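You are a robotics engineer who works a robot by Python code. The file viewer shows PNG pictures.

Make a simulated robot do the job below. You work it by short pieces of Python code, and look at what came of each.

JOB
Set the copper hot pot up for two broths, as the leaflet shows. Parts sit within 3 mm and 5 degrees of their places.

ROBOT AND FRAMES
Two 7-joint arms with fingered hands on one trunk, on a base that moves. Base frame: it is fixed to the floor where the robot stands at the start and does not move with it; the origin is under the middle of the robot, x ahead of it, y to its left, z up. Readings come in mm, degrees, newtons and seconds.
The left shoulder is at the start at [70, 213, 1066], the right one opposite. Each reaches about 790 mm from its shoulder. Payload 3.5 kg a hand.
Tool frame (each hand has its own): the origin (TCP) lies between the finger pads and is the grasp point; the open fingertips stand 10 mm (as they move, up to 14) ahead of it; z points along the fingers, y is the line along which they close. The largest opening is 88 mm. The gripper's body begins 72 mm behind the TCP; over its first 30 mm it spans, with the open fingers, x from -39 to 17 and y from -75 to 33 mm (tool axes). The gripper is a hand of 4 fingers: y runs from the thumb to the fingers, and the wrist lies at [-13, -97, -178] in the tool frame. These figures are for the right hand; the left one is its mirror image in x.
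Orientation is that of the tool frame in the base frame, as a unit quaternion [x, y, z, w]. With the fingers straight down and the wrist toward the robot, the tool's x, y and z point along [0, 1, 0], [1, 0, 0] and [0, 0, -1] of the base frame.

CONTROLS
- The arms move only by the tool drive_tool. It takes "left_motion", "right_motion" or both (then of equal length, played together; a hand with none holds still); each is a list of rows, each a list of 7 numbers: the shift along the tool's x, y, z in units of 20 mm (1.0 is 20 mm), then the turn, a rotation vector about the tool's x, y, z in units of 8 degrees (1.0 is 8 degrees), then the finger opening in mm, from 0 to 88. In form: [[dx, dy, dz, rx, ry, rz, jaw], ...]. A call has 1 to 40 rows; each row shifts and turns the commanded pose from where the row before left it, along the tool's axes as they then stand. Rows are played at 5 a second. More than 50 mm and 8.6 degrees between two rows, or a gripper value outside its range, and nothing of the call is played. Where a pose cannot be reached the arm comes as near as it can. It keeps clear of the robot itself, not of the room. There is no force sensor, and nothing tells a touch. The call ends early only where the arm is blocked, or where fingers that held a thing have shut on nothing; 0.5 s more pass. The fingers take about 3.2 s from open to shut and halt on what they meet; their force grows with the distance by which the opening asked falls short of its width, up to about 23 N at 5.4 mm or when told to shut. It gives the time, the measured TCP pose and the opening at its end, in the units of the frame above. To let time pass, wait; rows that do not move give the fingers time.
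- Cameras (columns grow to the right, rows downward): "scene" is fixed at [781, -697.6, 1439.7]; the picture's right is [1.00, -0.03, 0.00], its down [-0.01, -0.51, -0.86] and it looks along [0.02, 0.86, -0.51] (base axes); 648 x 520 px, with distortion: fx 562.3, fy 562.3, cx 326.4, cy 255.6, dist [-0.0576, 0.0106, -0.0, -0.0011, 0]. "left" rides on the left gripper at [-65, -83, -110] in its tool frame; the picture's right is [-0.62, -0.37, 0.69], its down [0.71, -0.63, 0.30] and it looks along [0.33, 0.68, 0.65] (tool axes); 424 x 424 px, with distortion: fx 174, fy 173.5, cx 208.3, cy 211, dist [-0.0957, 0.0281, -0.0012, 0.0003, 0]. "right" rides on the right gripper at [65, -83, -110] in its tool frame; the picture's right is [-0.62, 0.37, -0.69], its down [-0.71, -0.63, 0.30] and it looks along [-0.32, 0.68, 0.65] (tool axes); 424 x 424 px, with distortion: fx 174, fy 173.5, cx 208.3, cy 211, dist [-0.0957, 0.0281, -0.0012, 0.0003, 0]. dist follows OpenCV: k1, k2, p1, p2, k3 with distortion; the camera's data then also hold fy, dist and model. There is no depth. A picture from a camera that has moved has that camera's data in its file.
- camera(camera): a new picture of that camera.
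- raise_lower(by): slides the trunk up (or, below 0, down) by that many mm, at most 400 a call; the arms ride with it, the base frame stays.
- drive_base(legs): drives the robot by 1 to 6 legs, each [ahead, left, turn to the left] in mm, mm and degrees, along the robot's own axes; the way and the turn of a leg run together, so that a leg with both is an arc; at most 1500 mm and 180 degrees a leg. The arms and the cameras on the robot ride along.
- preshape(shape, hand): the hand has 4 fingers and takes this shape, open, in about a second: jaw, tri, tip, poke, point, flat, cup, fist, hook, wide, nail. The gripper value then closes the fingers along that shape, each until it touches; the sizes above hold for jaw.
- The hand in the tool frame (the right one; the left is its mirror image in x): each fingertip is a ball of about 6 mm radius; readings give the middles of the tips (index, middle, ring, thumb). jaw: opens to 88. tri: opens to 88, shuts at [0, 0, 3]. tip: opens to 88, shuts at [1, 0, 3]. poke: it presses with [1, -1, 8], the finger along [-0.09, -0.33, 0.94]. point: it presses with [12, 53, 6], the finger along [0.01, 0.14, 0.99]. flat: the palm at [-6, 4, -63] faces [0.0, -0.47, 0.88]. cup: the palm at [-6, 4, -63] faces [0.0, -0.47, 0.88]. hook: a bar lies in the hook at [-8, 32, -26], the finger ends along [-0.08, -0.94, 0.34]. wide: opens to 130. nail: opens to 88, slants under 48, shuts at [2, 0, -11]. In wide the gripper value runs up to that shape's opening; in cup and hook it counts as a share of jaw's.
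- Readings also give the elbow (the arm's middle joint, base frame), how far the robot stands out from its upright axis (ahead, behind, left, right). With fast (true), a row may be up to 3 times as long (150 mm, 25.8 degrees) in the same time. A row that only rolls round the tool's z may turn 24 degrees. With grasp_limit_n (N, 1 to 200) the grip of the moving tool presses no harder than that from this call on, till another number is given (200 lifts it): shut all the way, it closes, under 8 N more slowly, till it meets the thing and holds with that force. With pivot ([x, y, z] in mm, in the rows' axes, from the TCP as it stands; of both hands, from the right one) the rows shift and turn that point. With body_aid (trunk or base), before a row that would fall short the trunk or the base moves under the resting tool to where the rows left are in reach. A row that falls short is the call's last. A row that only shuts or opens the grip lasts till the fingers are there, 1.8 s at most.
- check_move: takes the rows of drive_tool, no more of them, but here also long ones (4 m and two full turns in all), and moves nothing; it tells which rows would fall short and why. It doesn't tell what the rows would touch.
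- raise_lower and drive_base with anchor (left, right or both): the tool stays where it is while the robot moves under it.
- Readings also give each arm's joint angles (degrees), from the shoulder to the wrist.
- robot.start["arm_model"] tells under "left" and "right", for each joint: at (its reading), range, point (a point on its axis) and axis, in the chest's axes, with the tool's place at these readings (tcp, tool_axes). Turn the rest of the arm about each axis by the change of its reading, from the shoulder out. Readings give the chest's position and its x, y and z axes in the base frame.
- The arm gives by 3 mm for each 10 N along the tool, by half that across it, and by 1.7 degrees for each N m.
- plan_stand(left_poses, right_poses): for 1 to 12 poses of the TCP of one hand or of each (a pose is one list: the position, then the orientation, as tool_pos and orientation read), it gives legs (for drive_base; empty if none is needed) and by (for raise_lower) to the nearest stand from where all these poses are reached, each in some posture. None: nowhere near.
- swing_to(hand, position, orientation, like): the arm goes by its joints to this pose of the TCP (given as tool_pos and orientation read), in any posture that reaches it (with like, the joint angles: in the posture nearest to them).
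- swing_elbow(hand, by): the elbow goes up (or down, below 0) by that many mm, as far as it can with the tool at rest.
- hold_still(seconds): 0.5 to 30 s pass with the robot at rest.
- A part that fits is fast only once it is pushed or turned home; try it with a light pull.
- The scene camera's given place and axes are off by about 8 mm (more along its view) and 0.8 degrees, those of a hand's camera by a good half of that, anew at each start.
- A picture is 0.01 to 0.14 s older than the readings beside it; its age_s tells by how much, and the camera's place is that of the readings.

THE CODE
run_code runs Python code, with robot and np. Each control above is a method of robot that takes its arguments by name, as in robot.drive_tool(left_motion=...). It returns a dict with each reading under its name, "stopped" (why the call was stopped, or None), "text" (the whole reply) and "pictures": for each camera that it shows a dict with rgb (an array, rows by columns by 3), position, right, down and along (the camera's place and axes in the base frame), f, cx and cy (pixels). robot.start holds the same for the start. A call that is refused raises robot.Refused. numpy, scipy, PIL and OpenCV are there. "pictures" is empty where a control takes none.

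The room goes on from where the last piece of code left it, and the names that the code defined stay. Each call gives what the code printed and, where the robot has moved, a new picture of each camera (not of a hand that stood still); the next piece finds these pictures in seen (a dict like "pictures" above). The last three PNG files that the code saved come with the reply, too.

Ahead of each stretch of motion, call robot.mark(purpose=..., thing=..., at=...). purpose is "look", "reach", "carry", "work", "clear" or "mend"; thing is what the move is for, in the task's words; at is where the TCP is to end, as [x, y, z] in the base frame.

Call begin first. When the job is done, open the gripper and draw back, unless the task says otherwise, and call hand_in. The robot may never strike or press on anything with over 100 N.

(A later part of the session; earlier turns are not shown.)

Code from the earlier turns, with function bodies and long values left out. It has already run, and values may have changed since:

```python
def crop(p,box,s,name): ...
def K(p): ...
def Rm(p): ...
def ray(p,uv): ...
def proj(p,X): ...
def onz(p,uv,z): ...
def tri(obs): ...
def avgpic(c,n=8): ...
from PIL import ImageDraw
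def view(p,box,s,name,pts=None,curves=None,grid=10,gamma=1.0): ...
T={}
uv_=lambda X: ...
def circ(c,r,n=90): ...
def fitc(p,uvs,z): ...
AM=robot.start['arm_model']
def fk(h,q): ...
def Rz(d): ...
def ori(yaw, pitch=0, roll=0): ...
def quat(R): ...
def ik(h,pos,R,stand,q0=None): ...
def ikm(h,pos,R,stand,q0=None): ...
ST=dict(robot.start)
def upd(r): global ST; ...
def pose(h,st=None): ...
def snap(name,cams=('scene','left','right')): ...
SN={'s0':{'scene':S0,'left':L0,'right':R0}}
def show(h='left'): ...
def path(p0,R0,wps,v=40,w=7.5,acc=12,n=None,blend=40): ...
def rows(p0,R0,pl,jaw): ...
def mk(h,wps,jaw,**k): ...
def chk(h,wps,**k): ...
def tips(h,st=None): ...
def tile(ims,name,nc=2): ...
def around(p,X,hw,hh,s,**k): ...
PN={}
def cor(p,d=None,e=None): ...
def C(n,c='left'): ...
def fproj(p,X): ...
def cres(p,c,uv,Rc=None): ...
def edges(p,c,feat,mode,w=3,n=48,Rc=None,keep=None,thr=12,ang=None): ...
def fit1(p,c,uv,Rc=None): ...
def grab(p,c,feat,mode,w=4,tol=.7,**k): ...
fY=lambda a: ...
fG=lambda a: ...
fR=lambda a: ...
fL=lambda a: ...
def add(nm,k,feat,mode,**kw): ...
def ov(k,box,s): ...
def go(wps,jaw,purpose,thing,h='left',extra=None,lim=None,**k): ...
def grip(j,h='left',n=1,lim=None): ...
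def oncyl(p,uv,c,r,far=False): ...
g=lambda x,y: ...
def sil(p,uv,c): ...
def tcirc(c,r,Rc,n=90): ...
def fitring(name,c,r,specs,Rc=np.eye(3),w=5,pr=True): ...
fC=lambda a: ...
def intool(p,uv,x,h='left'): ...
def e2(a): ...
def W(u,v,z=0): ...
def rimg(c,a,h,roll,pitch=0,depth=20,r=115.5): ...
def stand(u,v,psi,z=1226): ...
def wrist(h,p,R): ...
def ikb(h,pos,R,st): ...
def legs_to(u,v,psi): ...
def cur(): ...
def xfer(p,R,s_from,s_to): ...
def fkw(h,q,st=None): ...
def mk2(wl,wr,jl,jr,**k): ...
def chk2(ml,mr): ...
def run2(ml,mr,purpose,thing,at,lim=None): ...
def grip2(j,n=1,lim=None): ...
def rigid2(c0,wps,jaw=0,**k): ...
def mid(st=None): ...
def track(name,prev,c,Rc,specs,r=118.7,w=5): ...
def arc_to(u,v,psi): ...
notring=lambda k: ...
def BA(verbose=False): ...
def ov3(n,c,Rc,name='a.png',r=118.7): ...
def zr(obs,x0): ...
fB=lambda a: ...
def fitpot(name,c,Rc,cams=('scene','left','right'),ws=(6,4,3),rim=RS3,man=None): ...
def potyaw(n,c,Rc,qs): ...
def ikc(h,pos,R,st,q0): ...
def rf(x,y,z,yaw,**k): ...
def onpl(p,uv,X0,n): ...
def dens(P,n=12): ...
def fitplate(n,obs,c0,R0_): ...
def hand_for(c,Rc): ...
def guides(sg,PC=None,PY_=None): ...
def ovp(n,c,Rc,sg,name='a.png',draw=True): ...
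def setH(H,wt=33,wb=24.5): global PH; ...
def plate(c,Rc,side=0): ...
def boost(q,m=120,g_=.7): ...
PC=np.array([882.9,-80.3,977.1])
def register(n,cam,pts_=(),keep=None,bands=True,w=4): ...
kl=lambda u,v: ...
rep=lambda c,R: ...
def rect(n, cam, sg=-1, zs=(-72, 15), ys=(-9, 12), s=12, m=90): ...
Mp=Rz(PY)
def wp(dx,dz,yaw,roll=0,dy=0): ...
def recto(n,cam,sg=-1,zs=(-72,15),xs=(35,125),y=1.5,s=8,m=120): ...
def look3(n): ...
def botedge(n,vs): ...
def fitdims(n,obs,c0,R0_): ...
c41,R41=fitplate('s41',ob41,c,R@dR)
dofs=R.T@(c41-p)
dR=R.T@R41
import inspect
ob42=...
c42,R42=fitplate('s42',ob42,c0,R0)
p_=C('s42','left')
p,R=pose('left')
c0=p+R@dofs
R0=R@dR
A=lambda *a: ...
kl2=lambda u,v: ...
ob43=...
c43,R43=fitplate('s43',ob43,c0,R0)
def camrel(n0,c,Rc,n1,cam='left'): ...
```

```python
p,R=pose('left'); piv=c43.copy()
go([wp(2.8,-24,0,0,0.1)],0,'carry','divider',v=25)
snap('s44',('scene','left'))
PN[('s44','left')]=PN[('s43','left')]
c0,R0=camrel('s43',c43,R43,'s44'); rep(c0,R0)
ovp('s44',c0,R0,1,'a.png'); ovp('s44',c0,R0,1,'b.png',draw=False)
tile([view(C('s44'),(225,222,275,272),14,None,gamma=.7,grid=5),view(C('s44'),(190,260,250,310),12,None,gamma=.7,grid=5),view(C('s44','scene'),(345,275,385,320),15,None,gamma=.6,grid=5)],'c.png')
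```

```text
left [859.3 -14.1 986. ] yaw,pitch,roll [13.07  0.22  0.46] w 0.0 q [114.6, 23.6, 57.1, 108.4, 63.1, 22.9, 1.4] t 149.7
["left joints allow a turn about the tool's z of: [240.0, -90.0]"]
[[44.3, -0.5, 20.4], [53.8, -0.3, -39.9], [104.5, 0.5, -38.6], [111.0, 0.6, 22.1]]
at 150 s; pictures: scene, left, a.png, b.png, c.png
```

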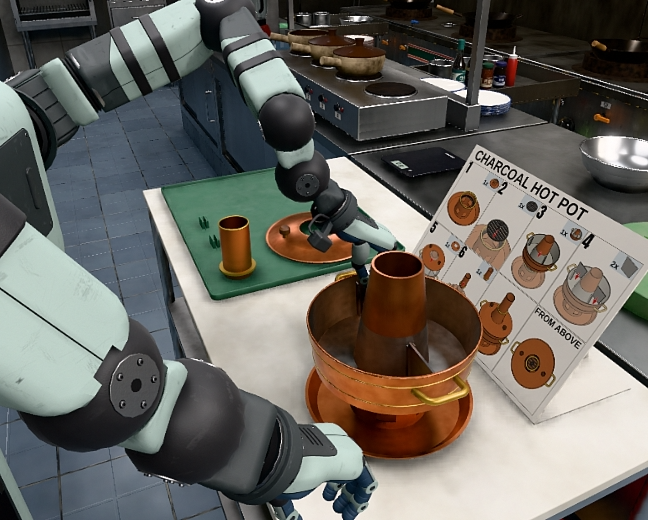

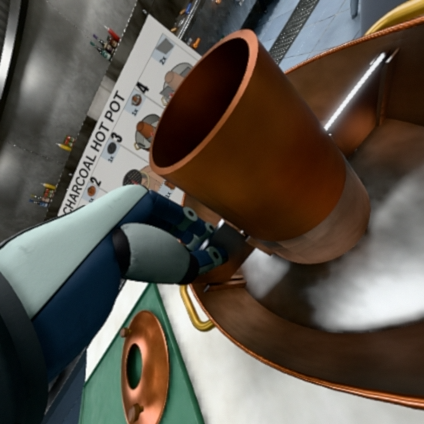

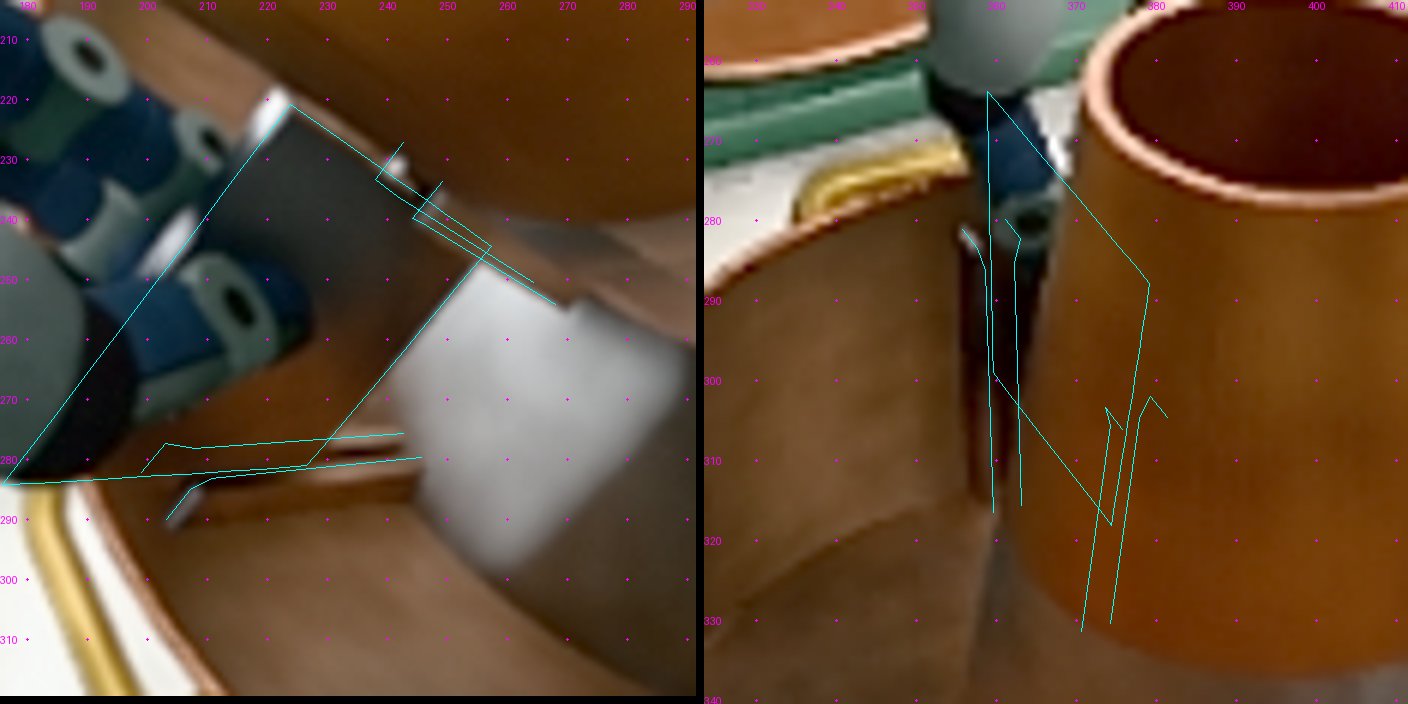

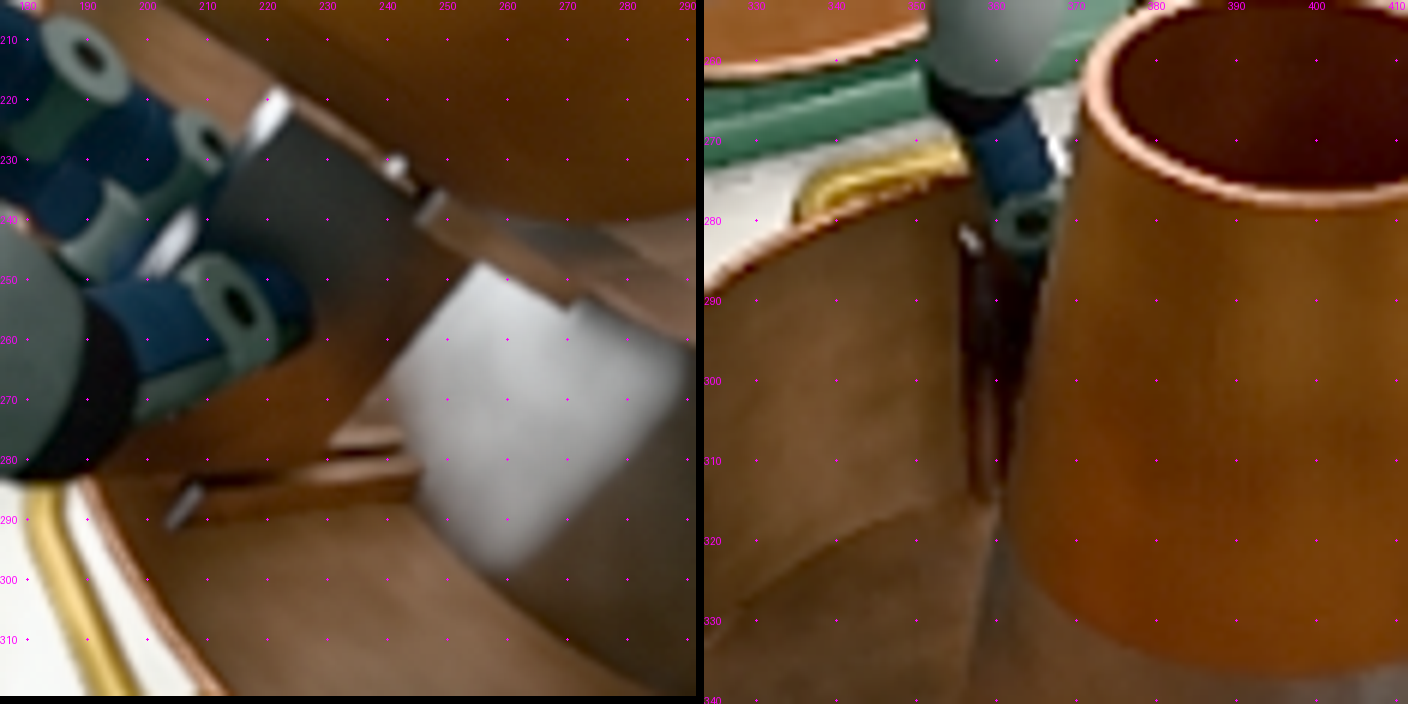

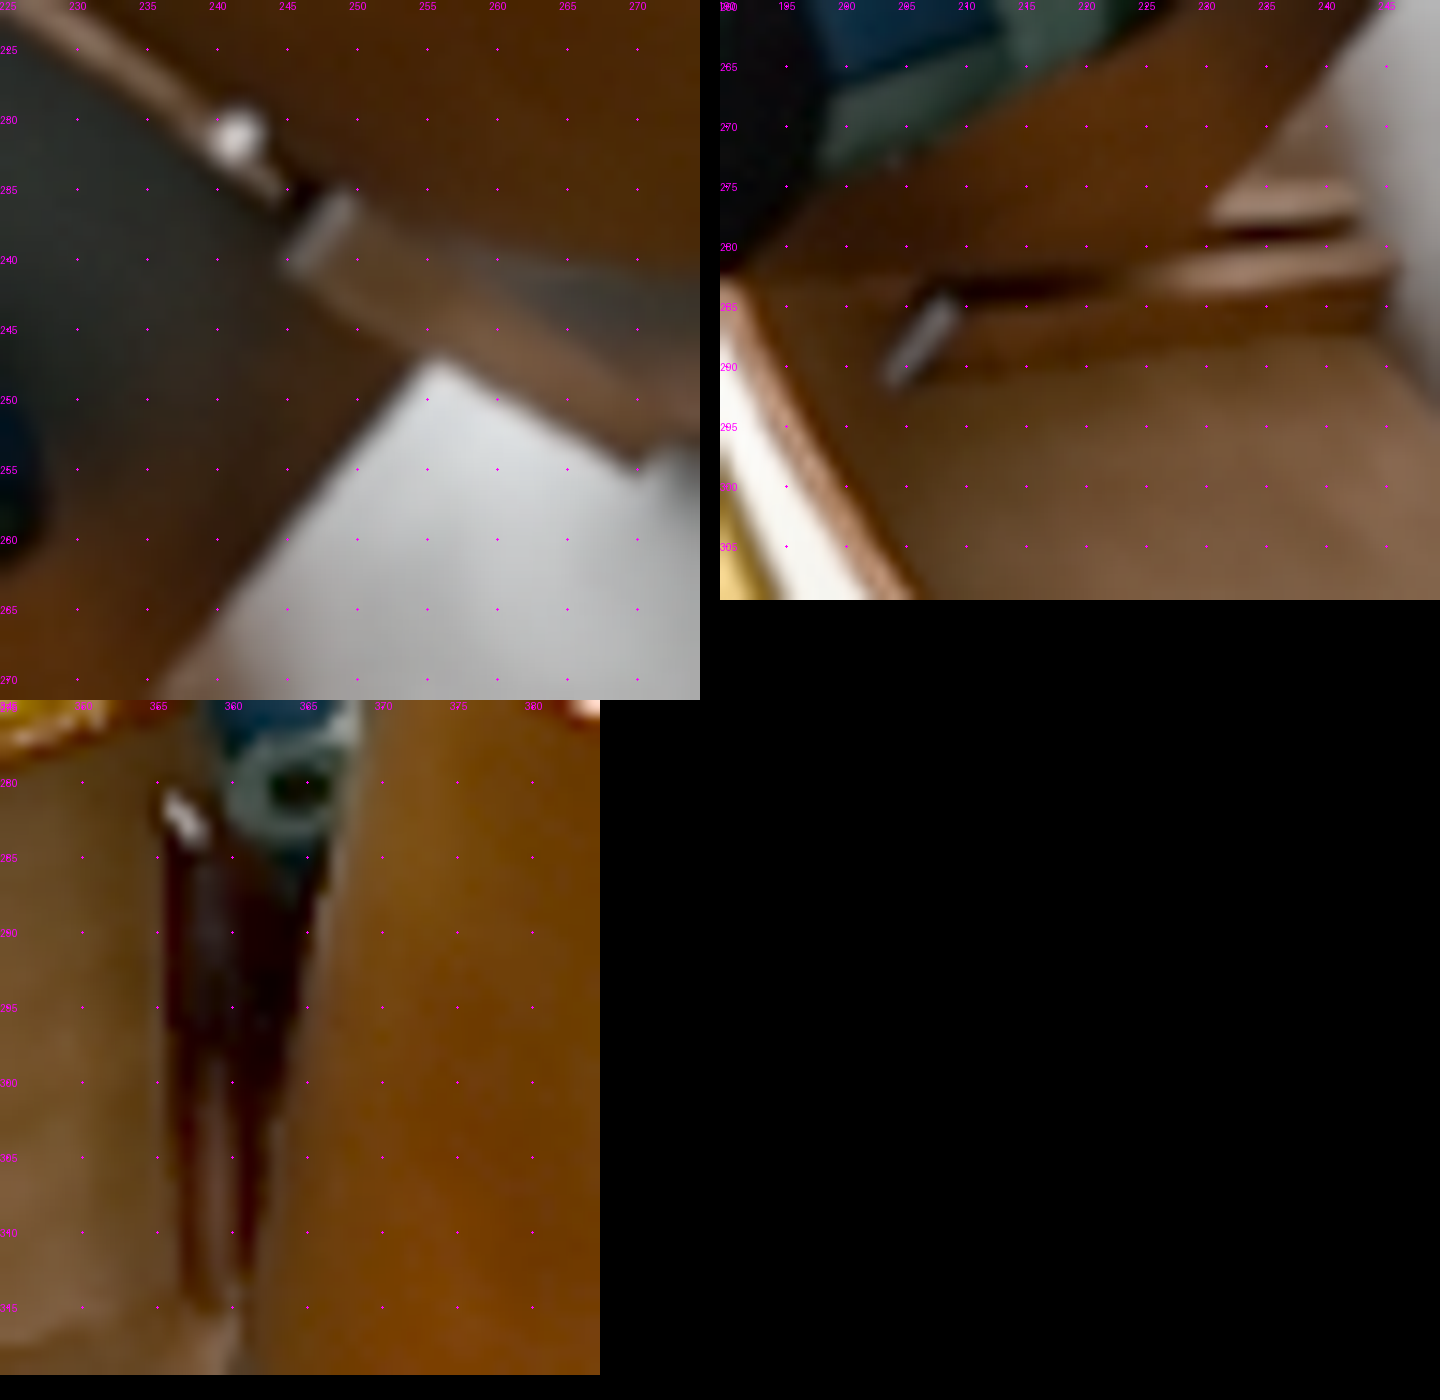

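```python
register('s44','left',[(A(111.5,4.7,-10.5),A(206.3,287.8)),(A(48,4.7,-10.5),A(247.2,238.2)),(A(100.5,-3.3,-68),A(242.5,276.2)),(A(100.5,3.3,-68),A(245.5,280.7))],keep=lambda u,v:(u>200 and v>290) or u>300)
c0,R0=camrel('s43',c43,R43,'s44'); rep(c0,R0)
rep(*camrel('s41',c41,R41,'s44'))
a=C('s44')['rgb'].astype(float)
np.set_printoptions(linewidth=200)
print(np.arange(196,246,3))
for v in range(273,289): print(v,a[v,196:246:3].mean(1).round().astype(int))
for n in ('s42','s43','s44'):
    a=C(n,'scene')['rgb'].astype(float)
    print(n,np.arange(354,367))
    for v in (275,278,287,290,293,296,299,302,305): print(v,a[v-1:v+2,354:367].mean((0,2)).round().astype(int))
tile([recto('s44','left',1),recto('s44','scene',1,m=70)],'c.png')
```

```text
('s44', 'left') [ 0.32 -0.54  1.76  0.12  0.11 -0.04] [7] [-0.6  0.5  0.4 -0.8 -0.1  0.1  0.2  0. ]
[[43.8, -1.1, 21.4], [53.4, -0.9, -38.9], [104.2, 0.1, -37.6], [110.6, 0.3, 23.1]]
[[43.3, 1.4, 24.0], [51.5, 1.2, -36.4], [102.3, 1.0, -36.2], [110.1, 1.2, 24.3]]
[196 199 202 205 208 211 214 217 220 223 226 229 232 235 238 241 244]
273 [ 1 19 12 14 14 18 21 23 24 25 26 27 26 46 48 57 87]
274 [ 1 11 12 13 16 19 21 22 25 27 26 27 29 56 51 58 84]
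275 [ 3  9 11 12 15 18 20 21 25 26 25 27 50 74 76 77 79]
276 [ 3 10 11 12 14 17 18 22 26 25 25 27 82 94 92 84 75]
277 [ 5 10 11 12 14 15 19 23 25 25 24 26 90 93 81 60 72]
278 [10 11 11 12 13 15 20 23 24 22 23 25 49 41 33 20 67]
279 [13 11 11 11 13 15 20 21 22 21 21 20 12  5  9 20 64]
280 [14 12 11 13 13 16 19 20 21 20 20 20 26 35 42 54 66]
281 [14 11 11 12 14 16 19 19 19 19 24 46 70 78 75 72 65]
282 [14 12 13 13 12 12 12 11 12 18 37 71 92 92 79 70 50]
283 [17 16 20 21  6  4  5  5  9 19 40 73 87 73 49 33 24]
284 [23 21 20 18 13  2  4  6 13 22 33 48 45 35 26 18 17]
285 [23 21 17 12 43  8 13 17 24 26 25 29 23 22 23 22 17]
286 [24 20 15 12 64 19 26 27 26 24 24 25 25 23 24 21 18]
287 [24 21 16 20 50 22 27 26 23 22 24 23 22 24 25 20 20]
288 [24 20 17 36 30 21 25 22 21 22 21 24 23 31 34 32 29]
s42 [354 355 356 357 358 359 360 361 362 363 364 365 366]
275 [101  77  67  66  49  38  54  37  28  27  24  28  29]
278 [29 28 29 29 23 36 45 40 25 18 17 17 17]
287 [32 30  5  7 20 20  6  5 20 28 21 12 24]
290 [31 31  4  6 18 23  7  4 18 31 32 35 41]
293 [28 30  3  4 15 20  5  3 14 33 33 30 33]
296 [32 35  5  3 13 20  6  2 12 35 29 24 29]
299 [34 36  9  4 13 24  7  2 11 36 28 22 28]
302 [31 32 11  6 16 27  9  3  7 28 23 23 28]
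305 [32 32 17  9 18 31 15  5  8 26 24 26 28]
s43 [354 355 356 357 358 359 360 361 362 363 364 365 366]
275 [69 65 59 56 47 31 29 29 19 21 20  7  7]
278 [27 28 28 28 27 29 30 24 15 17 18 13  6]
287 [29 27  5  6 12 11  6  8 13 12 12 12 24]
290 [28 28  5  7 13 16  5  5 18 26 15 11 42]
293 [25 28  5  6 14 18  5  3 14 31 30 24 34]
296 [31 33  6  5 13 20  6  2 12 34 29 23 31]
299 [33 35  9  4 14 25  7  2 11 36 27 21 29]
302 [31 32 11  6 17 28  9  2  7 26 21 24 27]
305 [31 32 17  9 18 31 15  4  7 24 22 25 28]
s44 [354 355 356 357 358 359 360 361 362 363 364 365 366]
275 [43 37 34 16 12  7 11 14 16 18 20 21 21]
278 [17 17 16 17 14 14  9 21 33 26 25 27 37]
287 [23 21  4  4 10  8  5  3  3  3  4  1 17]
290 [23 23  5  5  9 10  5  2  2  1  1  5 41]
293 [21 22  5  5  5  4  4  2  1  1  2 19 33]
296 [25 27  6  3  3  2  3  2  2  1  7 23 29]
299 [26 28  9  3  5  9  4  2  2  3 15 24 28]
302 [25 27 10  6 12 18  7  4  5 14 21 24 28]
305 [27 27 16  9 16 26 14  4  8 23 22 25 27]
at 150 s; pictures: c.png
```

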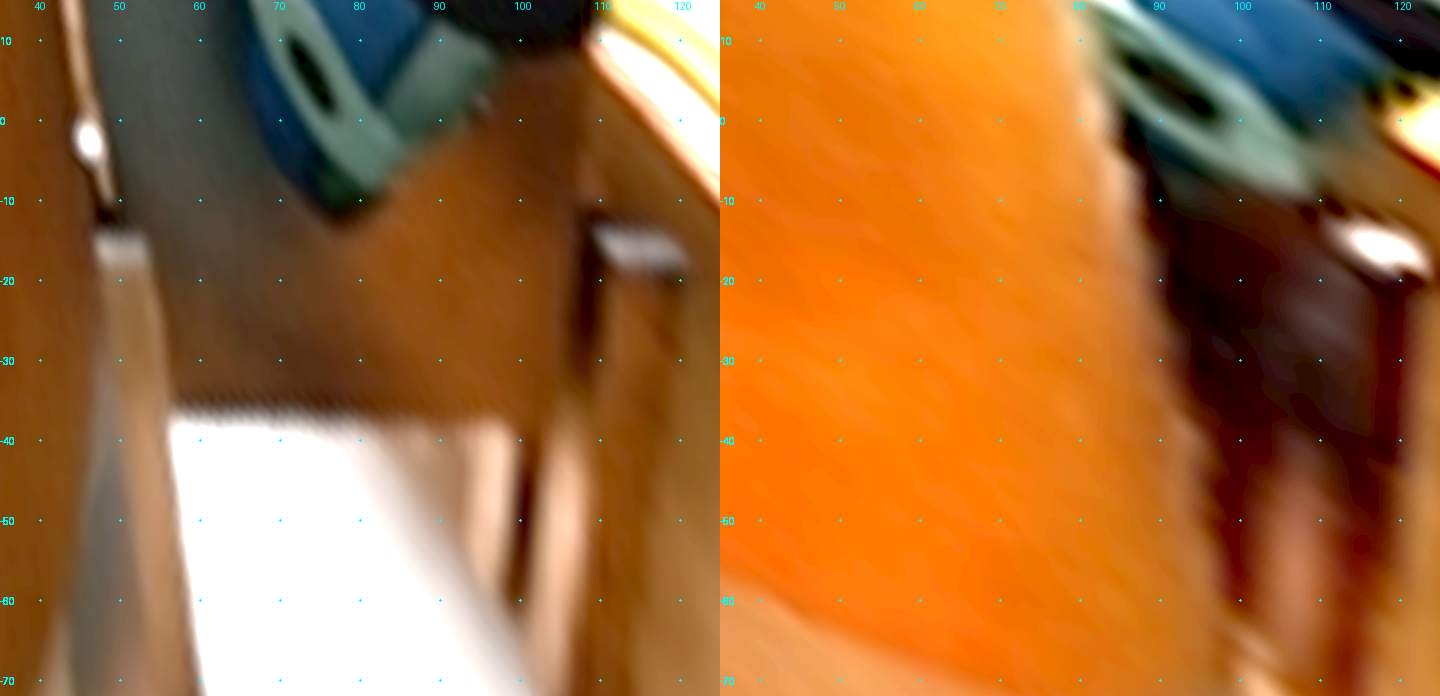

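```python
p,R=pose('left'); piv=c0.copy()
go([wp(1.1,-5,-0.3,0,-0.6),wp(1.3,-13,-0.5,0,-1.0)],0,'carry','divider',v=15)
snap('s45',('scene','left'))
PN[('s45','left')]=PN[('s44','left')]
c0,R0=camrel('s43',c43,R43,'s45'); rep(c0,R0)
ovp('s45',c0,R0,1,'a.png'); ovp('s45',c0,R0,1,'b.png',draw=False)
tile([view(C('s45'),(215,210,265,260),14,None,gamma=.7,grid=5),view(C('s45'),(185,255,245,305),12,None,gamma=.6,grid=5)],'c.png')
```

```text
left [858.9 -12.6 974.4] yaw,pitch,roll [12.5   0.21  0.47] w 0.0 q [113.0, 23.7, 56.1, 107.8, 61.4, 24.4, 0.2] t 150.6
["left joints allow a turn about the tool's z of: [240.0, -90.0]"]
[[44.1, -2.8, 9.4], [53.7, -2.6, -50.9], [104.5, -2.1, -49.5], [110.8, -2.1, 11.2]]
at 151 s; pictures: scene, left, a.png, b.png, c.png
```

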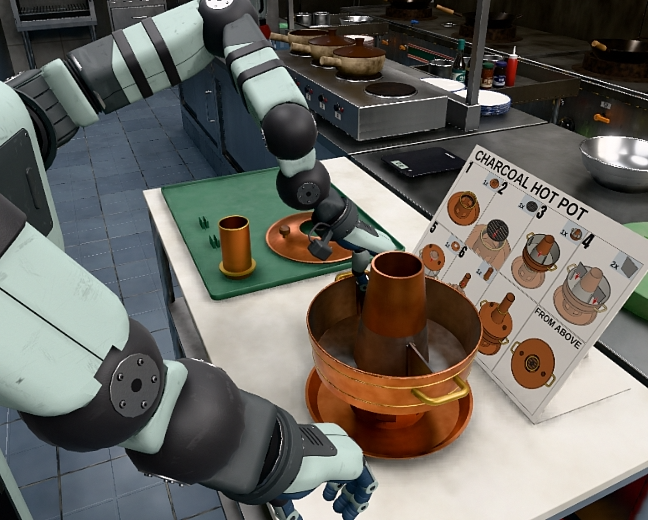

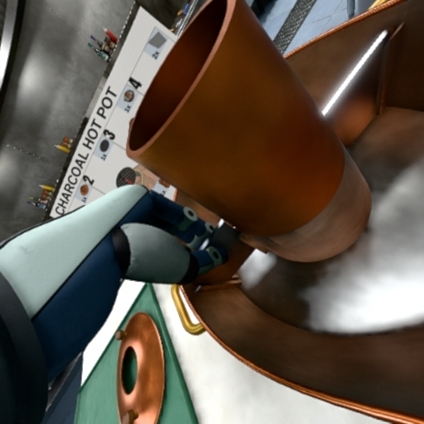

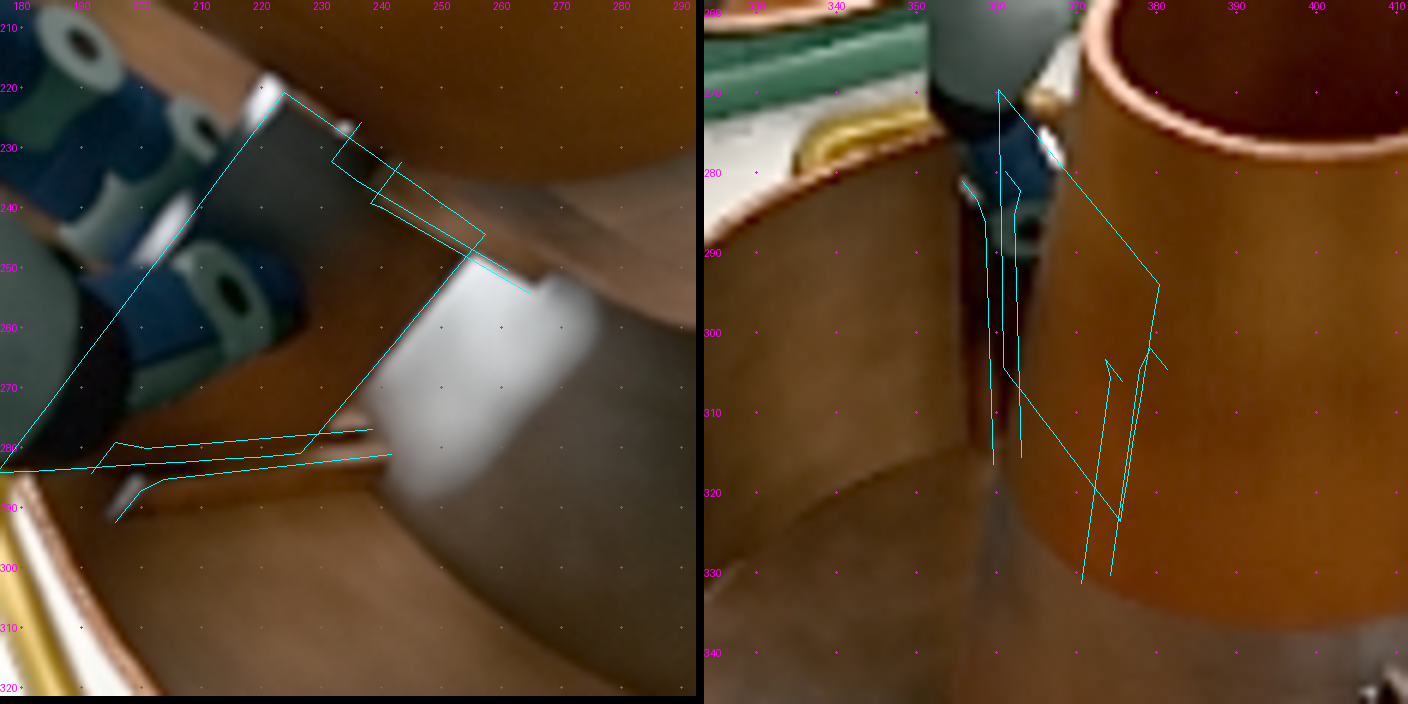

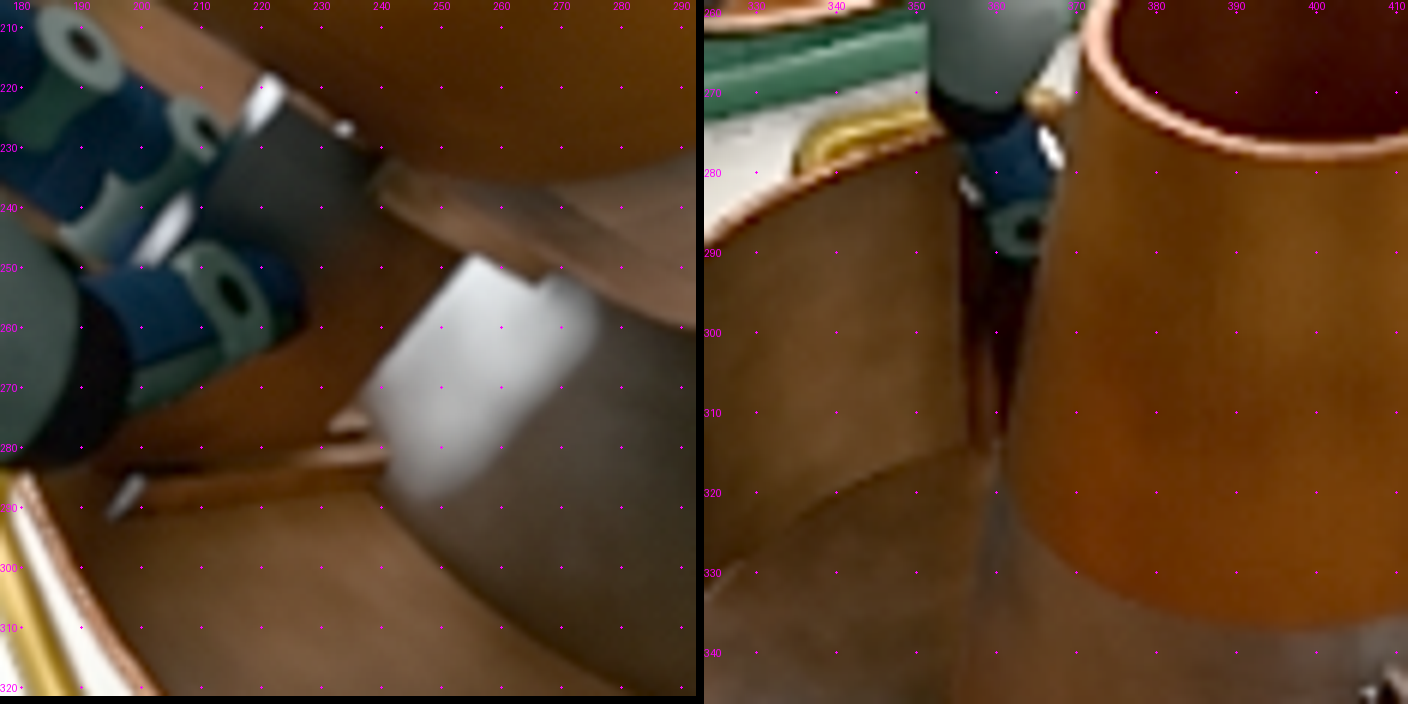

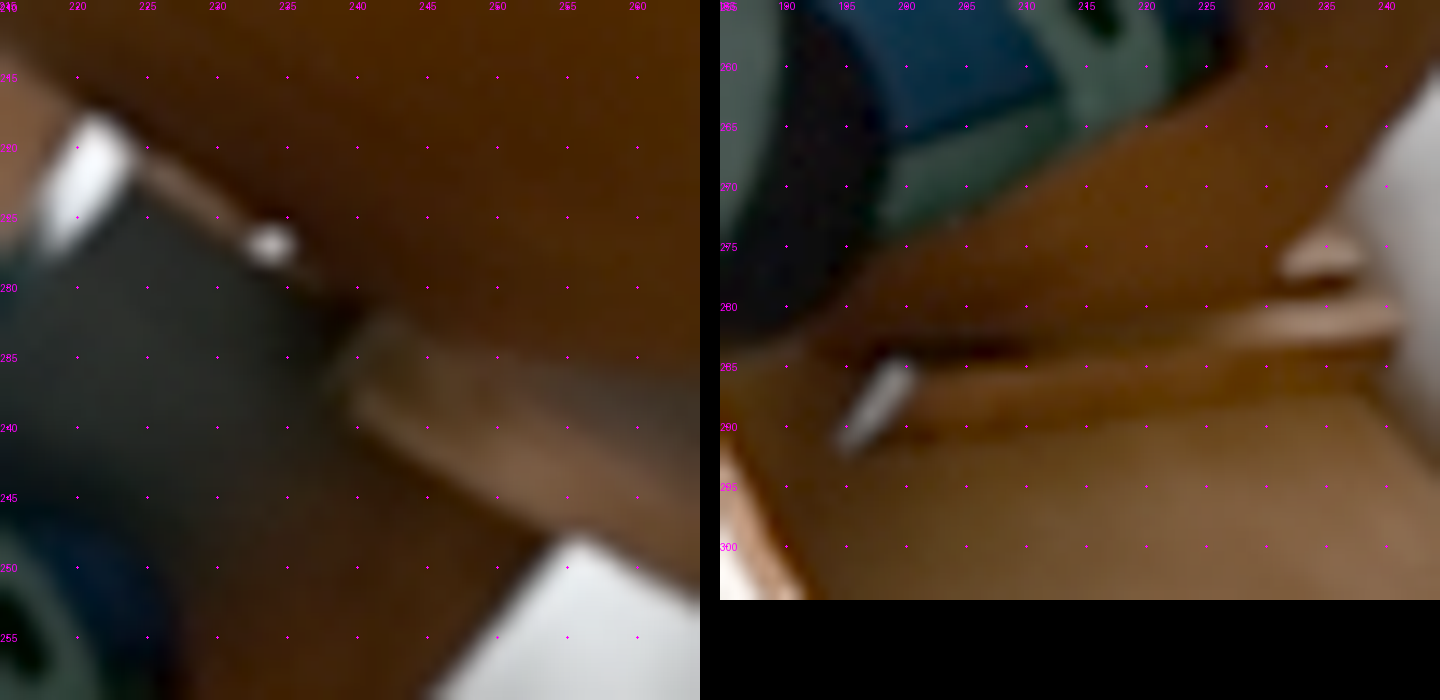

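```python
register('s45','left',[(A(111.5,4.7,-10.5),A(197.3,288.3)),(A(100.5,-3.3,-68),A(238,276)),(A(100.5,3.3,-68),A(241,280.5)),(A(59,4.8,-68),A(265.3,253.3))],keep=lambda u,v:(u>190 and v>290) or u>290)
c0,R0=camrel('s43',c43,R43,'s45'); rep(c0,R0)
rep(*camrel('s41',c41,R41,'s45'))
print((C('s45')['position']-PC)@Mp,(C('s44')['position']-PC)@Mp)
tile([recto('s45','left',1,m=90),recto('s44','left',1,m=90)],'c.png')
tile([view(C(n),(180,200,260,300),8,None,gamma=.5,grid=10) for n in ('s44','s45')],'b.png')
print(SN['s44']['left']['st']['left_fingertips'],ST['left_fingertips'])
```

```text
('s45', 'left') [-1.    0.66  0.98  0.04  0.07 -0.06] [4] [ 0.   0.2 -0.4 -0.2 -0.  -0.1  0.8 -0. ]
[[45.5, -2.0, 8.6], [55.0, -1.9, -51.7], [105.8, -1.4, -50.4], [112.2, -1.4, 10.3]]
[[45.0, 0.5, 11.2], [53.2, 0.2, -49.2], [104.0, -0.5, -49.0], [111.7, -0.4, 11.5]]
[ 17.56022794  81.93760794 101.54729384] [ 14.98122045  82.80101826 114.1457023 ]
[[-6.5, 5.7, 3.8], [10.5, 4.8, 3.4], [23.7, 1.0, 0.1], [-1.4, -5.7, 2.7]] [[-6.5, 5.7, 3.8], [8.8, 4.0, 3.2], [23.7, 1.0, 0.1], [-1.4, -5.7, 2.7]]
at 151 s; pictures: c.png, b.png
```

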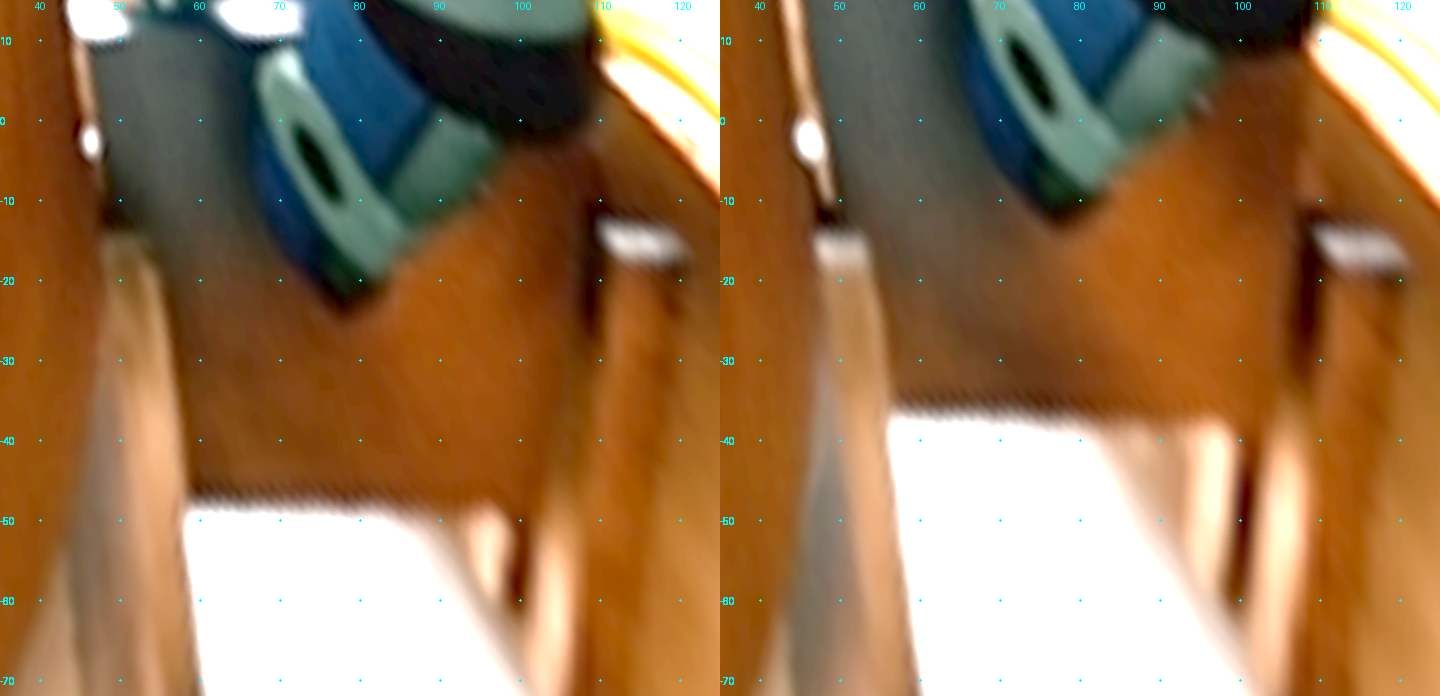

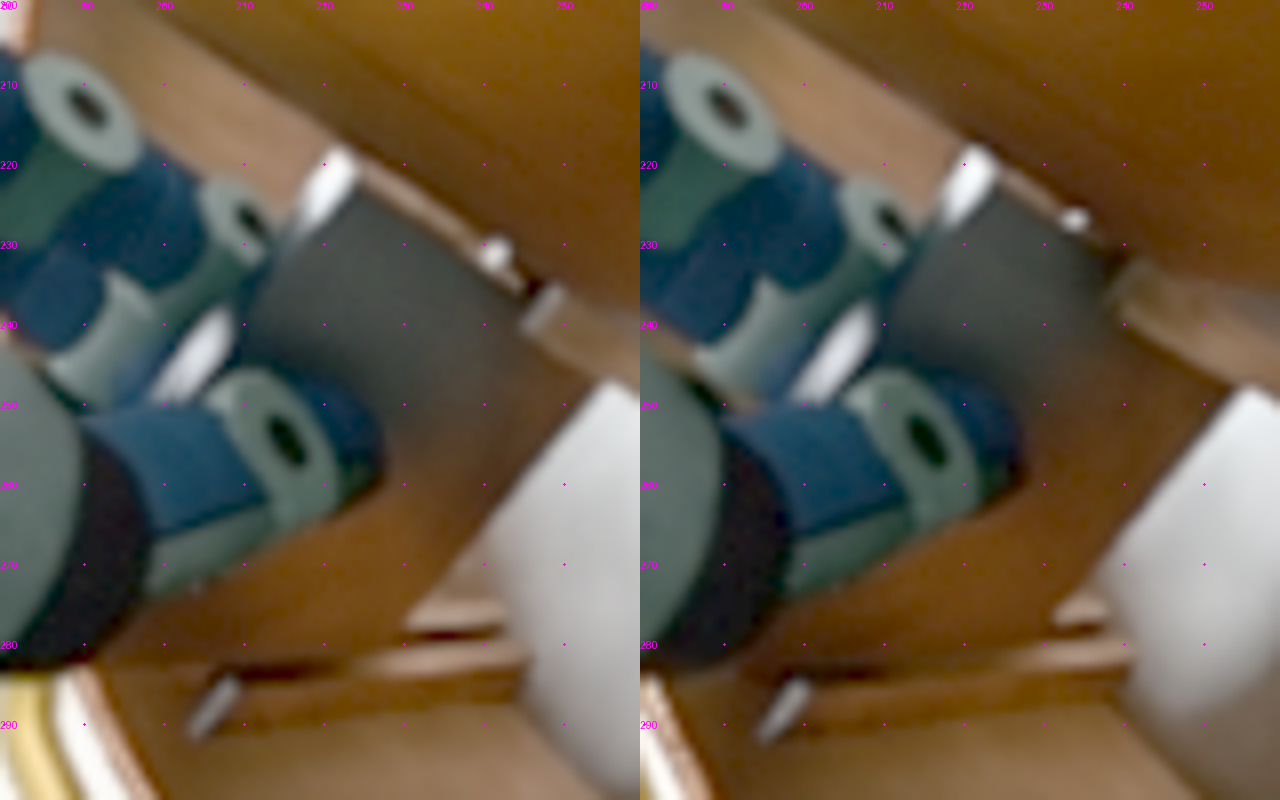

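```python
p,R=pose('left'); piv=c0.copy()
go([wp(0.5,-20,0,0,0.3)],0,'carry','divider',v=20)
snap('s46',('scene','left'))
PN[('s46','left')]=PN[('s45','left')]*.5
c0,R0=camrel('s43',c43,R43,'s46'); rep(c0,R0)
ovp('s46',c0,R0,1,'a.png')
tile([view(C(n),(160,195,270,305),6,None,gamma=.5,grid=10) for n in ('s45','s46')],'b.png')
```

```text
left [858.8 -12.1 954.9] yaw,pitch,roll [12.59  0.29  0.38] w 0.0 q [110.7, 23.2, 54.6, 106.9, 59.3, 26.6, -0.3] t 151.6
["left joints allow a turn about the tool's z of: [240.0, -90.0]"]
[[46.2, -1.0, -10.1], [55.7, -0.9, -70.4], [106.5, -0.3, -69.1], [112.9, -0.2, -8.4]]
at 152 s; pictures: scene, left, a.png, b.png
```

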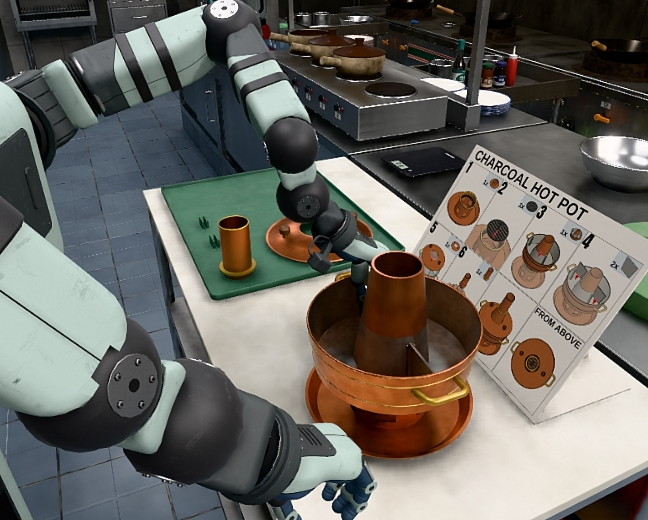

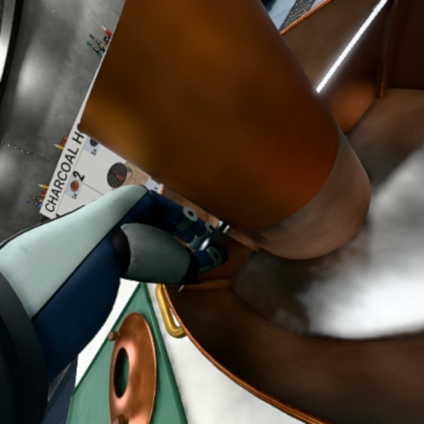

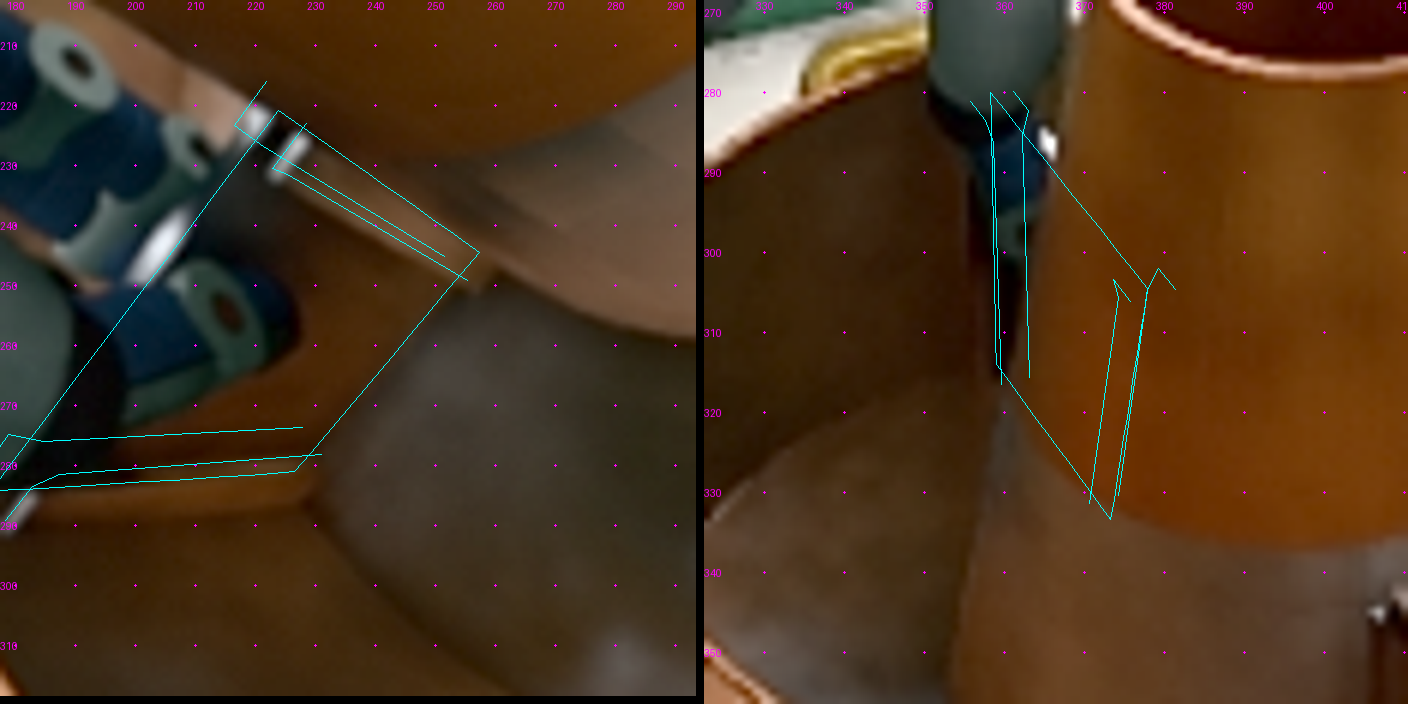

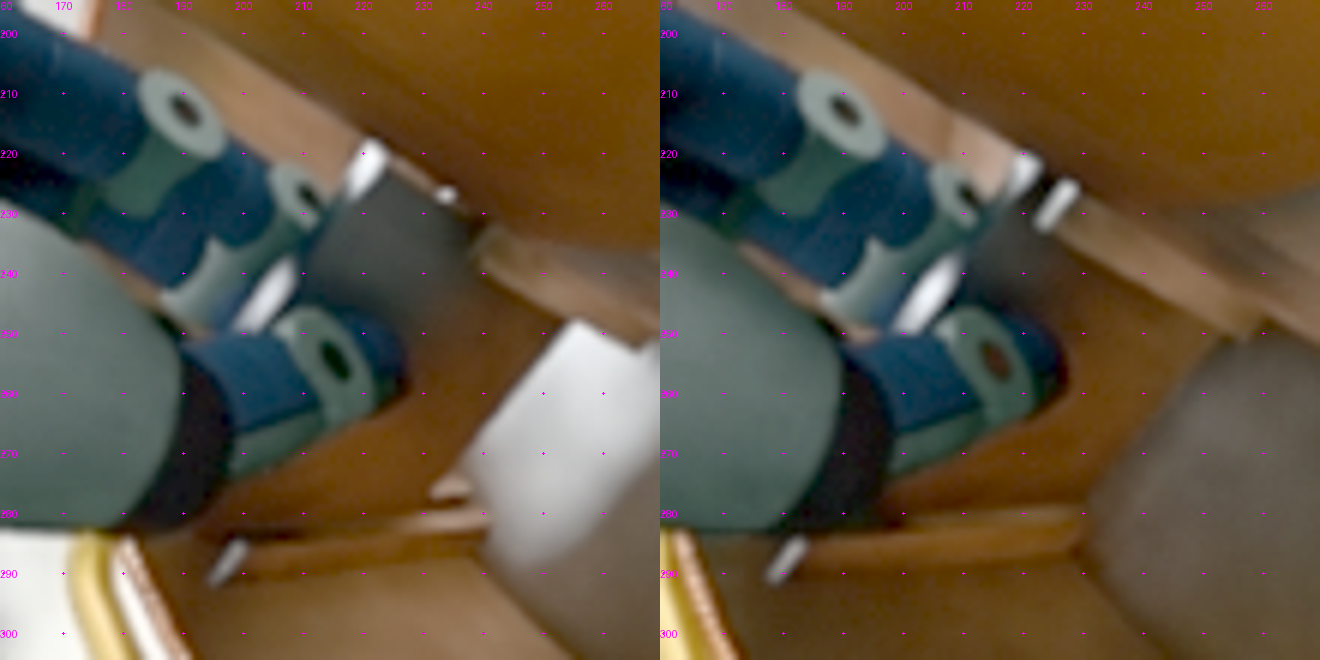

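```python
print(AM['left']['range'],AM['right']['range'])
kN,kF=np.array(T['lidknob1']),np.array(T['lidknob2']); print(kN,kF,uv_(kN),uv_(kF),uv_(PC))
import time; t0=time.time()
zg=861
for zc in (1227,1130):
  for (v,psi) in ((130,-25),(200,-25),(130,-10),(200,-35),(60,-10)):
    st=stand(245,v,psi,zc)
    print(zc,v,psi)
    for a in (-15,): print('   L',a,ikb('left',[*kF[:2],zg],ori(23.3-90-a),st))
    for b in (45,): print('   R',b,ikb('right',[*kN[:2],zg],ori(23.3-90+b),st))
print(time.time()-t0)
print(ST['left joints'] if 'left joints' in ST else [k for k in ST])
```

```text
[[-66.0, 170.0], [-23.0, 147.0], [-147.0, 147.0], [2.0, 144.0], [-84.0, 84.0], [-115.0, 115.0], [-172.0, 172.0]] [[-66.0, 170.0], [-23.0, 147.0], [-147.0, 147.0], [2.0, 144.0], [-84.0, 84.0], [-115.0, 115.0], [-172.0, 172.0]]
[705.20949173 388.9903766  867.39901869] [855.86879236 453.05949059 866.36285072] [801.6  78.3 867.4] [965.3  77.6 866.4] [ 779.1 -423.   977.1]
1227 130 -25
   L -15 (array([ 76.,  16.,  42.,  12.,  -0., -52., -80.]), np.float64(4.0), array([ 672.,  236., 1136.]), 10)
   R 45 (array([ 51., -23., 112.,  48.,  10.,  81., -84.]), np.float64(20.2), array([ 465.,  -54., 1071.]), 0)
1227 200 -25
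   L -15 (array([ 76.,   9.,  39.,  12.,  -0., -46., -74.]), np.float64(17.4), array([ 662.,  272., 1135.]), 10)
   R 45 (array([ 53., -19., 117.,  46.,  14.,  81., -87.]), np.float64(0.1), array([ 470.,   -8., 1075.]), 4)
1227 130 -10
   L -15 (array([ 76.,  -1.,  38.,  11.,  -0., -44., -78.]), np.float64(42.6), array([ 621.,  255., 1136.]), 9)
   R 45 (array([ 48.,  -8., 119.,  61.,   4.,  94., -88.]), np.float64(0.0), array([ 506.,  -63., 1044.]), 15)
1227 200 -35
   L -15 (array([ 83.,  26.,  31.,  30., -10., -40., -66.]), np.float64(0.0), array([ 707.,  280., 1169.]), 28)
   R 45 (array([ 51., -23., 111.,  48.,  13.,  74., -88.]), np.float64(28.8), array([ 430.,  -19., 1072.]), 0)
1227 60 -10
   L -15 (array([ 76.,   5.,  40.,  11.,  -0., -50., -84.]), np.float64(32.5), array([ 627.,  217., 1136.]), 9)
   R 45 (array([ 53., -22., 117.,  42.,   8.,  89., -80.]), np.float64(0.3), array([ 512.,  -66., 1079.]), 1)
1130 130 -25
   L -15 (array([ 97.,  22.,  19.,  36., -20., -46., -56.]), np.float64(0.0), array([ 691.,  267., 1138.]), 34)
   R 45 (array([ 54., -23., 119.,  60.,   4.,  95., -97.]), np.float64(18.7), array([474., -60., 988.]), 0)
1130 200 -25
   L -15 (array([ 87.,  11.,  34.,  15.,  -0., -55., -67.]), np.float64(0.7), array([ 676.,  275., 1094.]), 13)
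   R 45 (array([  55.,  -18.,  124.,   60.,    1.,   96., -106.]), np.float64(0.1), array([475., -15., 986.]), 5)
1130 130 -10
   L -15 (array([ 86.,  -1.,  35.,  11.,  -0., -55., -72.]), np.float64(25.7), array([ 632.,  254., 1085.]), 9)
   R 45 (array([ 97., -23.,  64.,  47.,  83.,  11.,  16.]), np.float64(0.8), array([ 555.,   -0., 1151.]), 0)
1130 200 -35
   L -15 (array([102.,  24.,   2.,  44., -32., -36., -40.]), np.float64(0.0), array([ 712.,  280., 1160.]), 42)
   R 45 (array([ 54., -23., 120.,  60.,  12.,  88., -97.]), np.float64(28.0), array([437., -26., 988.]), 0)
1130 60 -10
   L -15 (array([ 86.,   5.,  37.,  12.,  -0., -60., -77.]), np.float64(15.9), array([ 638.,  217., 1086.]), 10)
   R 45 (array([ 91., -23.,  80.,  46.,  84.,  28.,  12.]), np.float64(31.7), array([ 555.,  -68., 1131.]), 0)
0.8790607452392578
['stopped', 'text', 'time_s', 'left_tool_pos', 'left_orientation', 'left_gripper_width', 'left_shape', 'left_fingertips', 'left_joint angles', 'left_elbow', 'right_tool_pos', 'right_orientation', 'right_gripper_width', 'right_shape', 'right_fingertips', 'right_joint angles', 'right_elbow', 'trunk travel left (down, up)', 'robot x, y, heading', 'stands out', 'chest position', 'chest axes', 'pictures', 'arm_model', "left joints allow a turn about the tool's z of", "right joints allow a turn about the tool's z of", 'stopped in row 6 (left hand)', 'cut short', 'left hand out of reach, approached as far as the arm can']
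at 152 s; pictures: none, as the robot has not moved
```

```python
# best earlier views of knobs
res=[]
for n in SN:
    for cam in SN[n]:
        p_=C(n,cam)
        for kn,k in (('N',kN),('F',kF)):
            d=k-p_['position']; z=d@p_['along']
            if z<30: continue
            uv=proj(p_,k); H,Wd=p_['rgb'].shape[:2]
            if 15<uv[0]<Wd-15 and 15<uv[1]<H-15 and np.linalg.norm(d)/z<2.2:
                sc=np.linalg.norm(proj(p_,k+[0,0,1])-uv)
                res.append((round(sc,2),n,cam,kn))
res.sort(reverse=True); print(res[:12])
ims=[]
seen_=set()
for sc,n,cam,kn in res[:40]:
    key=(cam,kn,round(sc,1))
    if key in seen_: continue
    seen_.add(key); k=kN if kn=='N' else kF
    im=around(C(n,cam),k-[0,0,8],28,28,8,gamma=.7); ImageDraw.Draw(im).text((200,20),f'{n} {cam} {kn}',fill=(255,255,255)); ims.append(im)
tile(ims[:6],'a.png',3)
```

```text
[(np.float64(0.7), 's27', 'left', 'N'), (np.float64(0.69), 's40', 'left', 'N'), (np.float64(0.6), 's17', 'right', 'F'), (np.float64(0.6), 's16', 'right', 'F'), (np.float64(0.59), 's41', 'left', 'N'), (np.float64(0.59), 's26', 'left', 'N'), (np.float64(0.58), 's18', 'right', 'F'), (np.float64(0.56), 's28', 'left', 'N'), (np.float64(0.52), 's40', 'left', 'F'), (np.float64(0.52), 's27', 'left', 'F'), (np.float64(0.52), 's15', 'right', 'F'), (np.float64(0.51), 's19', 'right', 'F')]
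at 152 s; pictures: a.png
```

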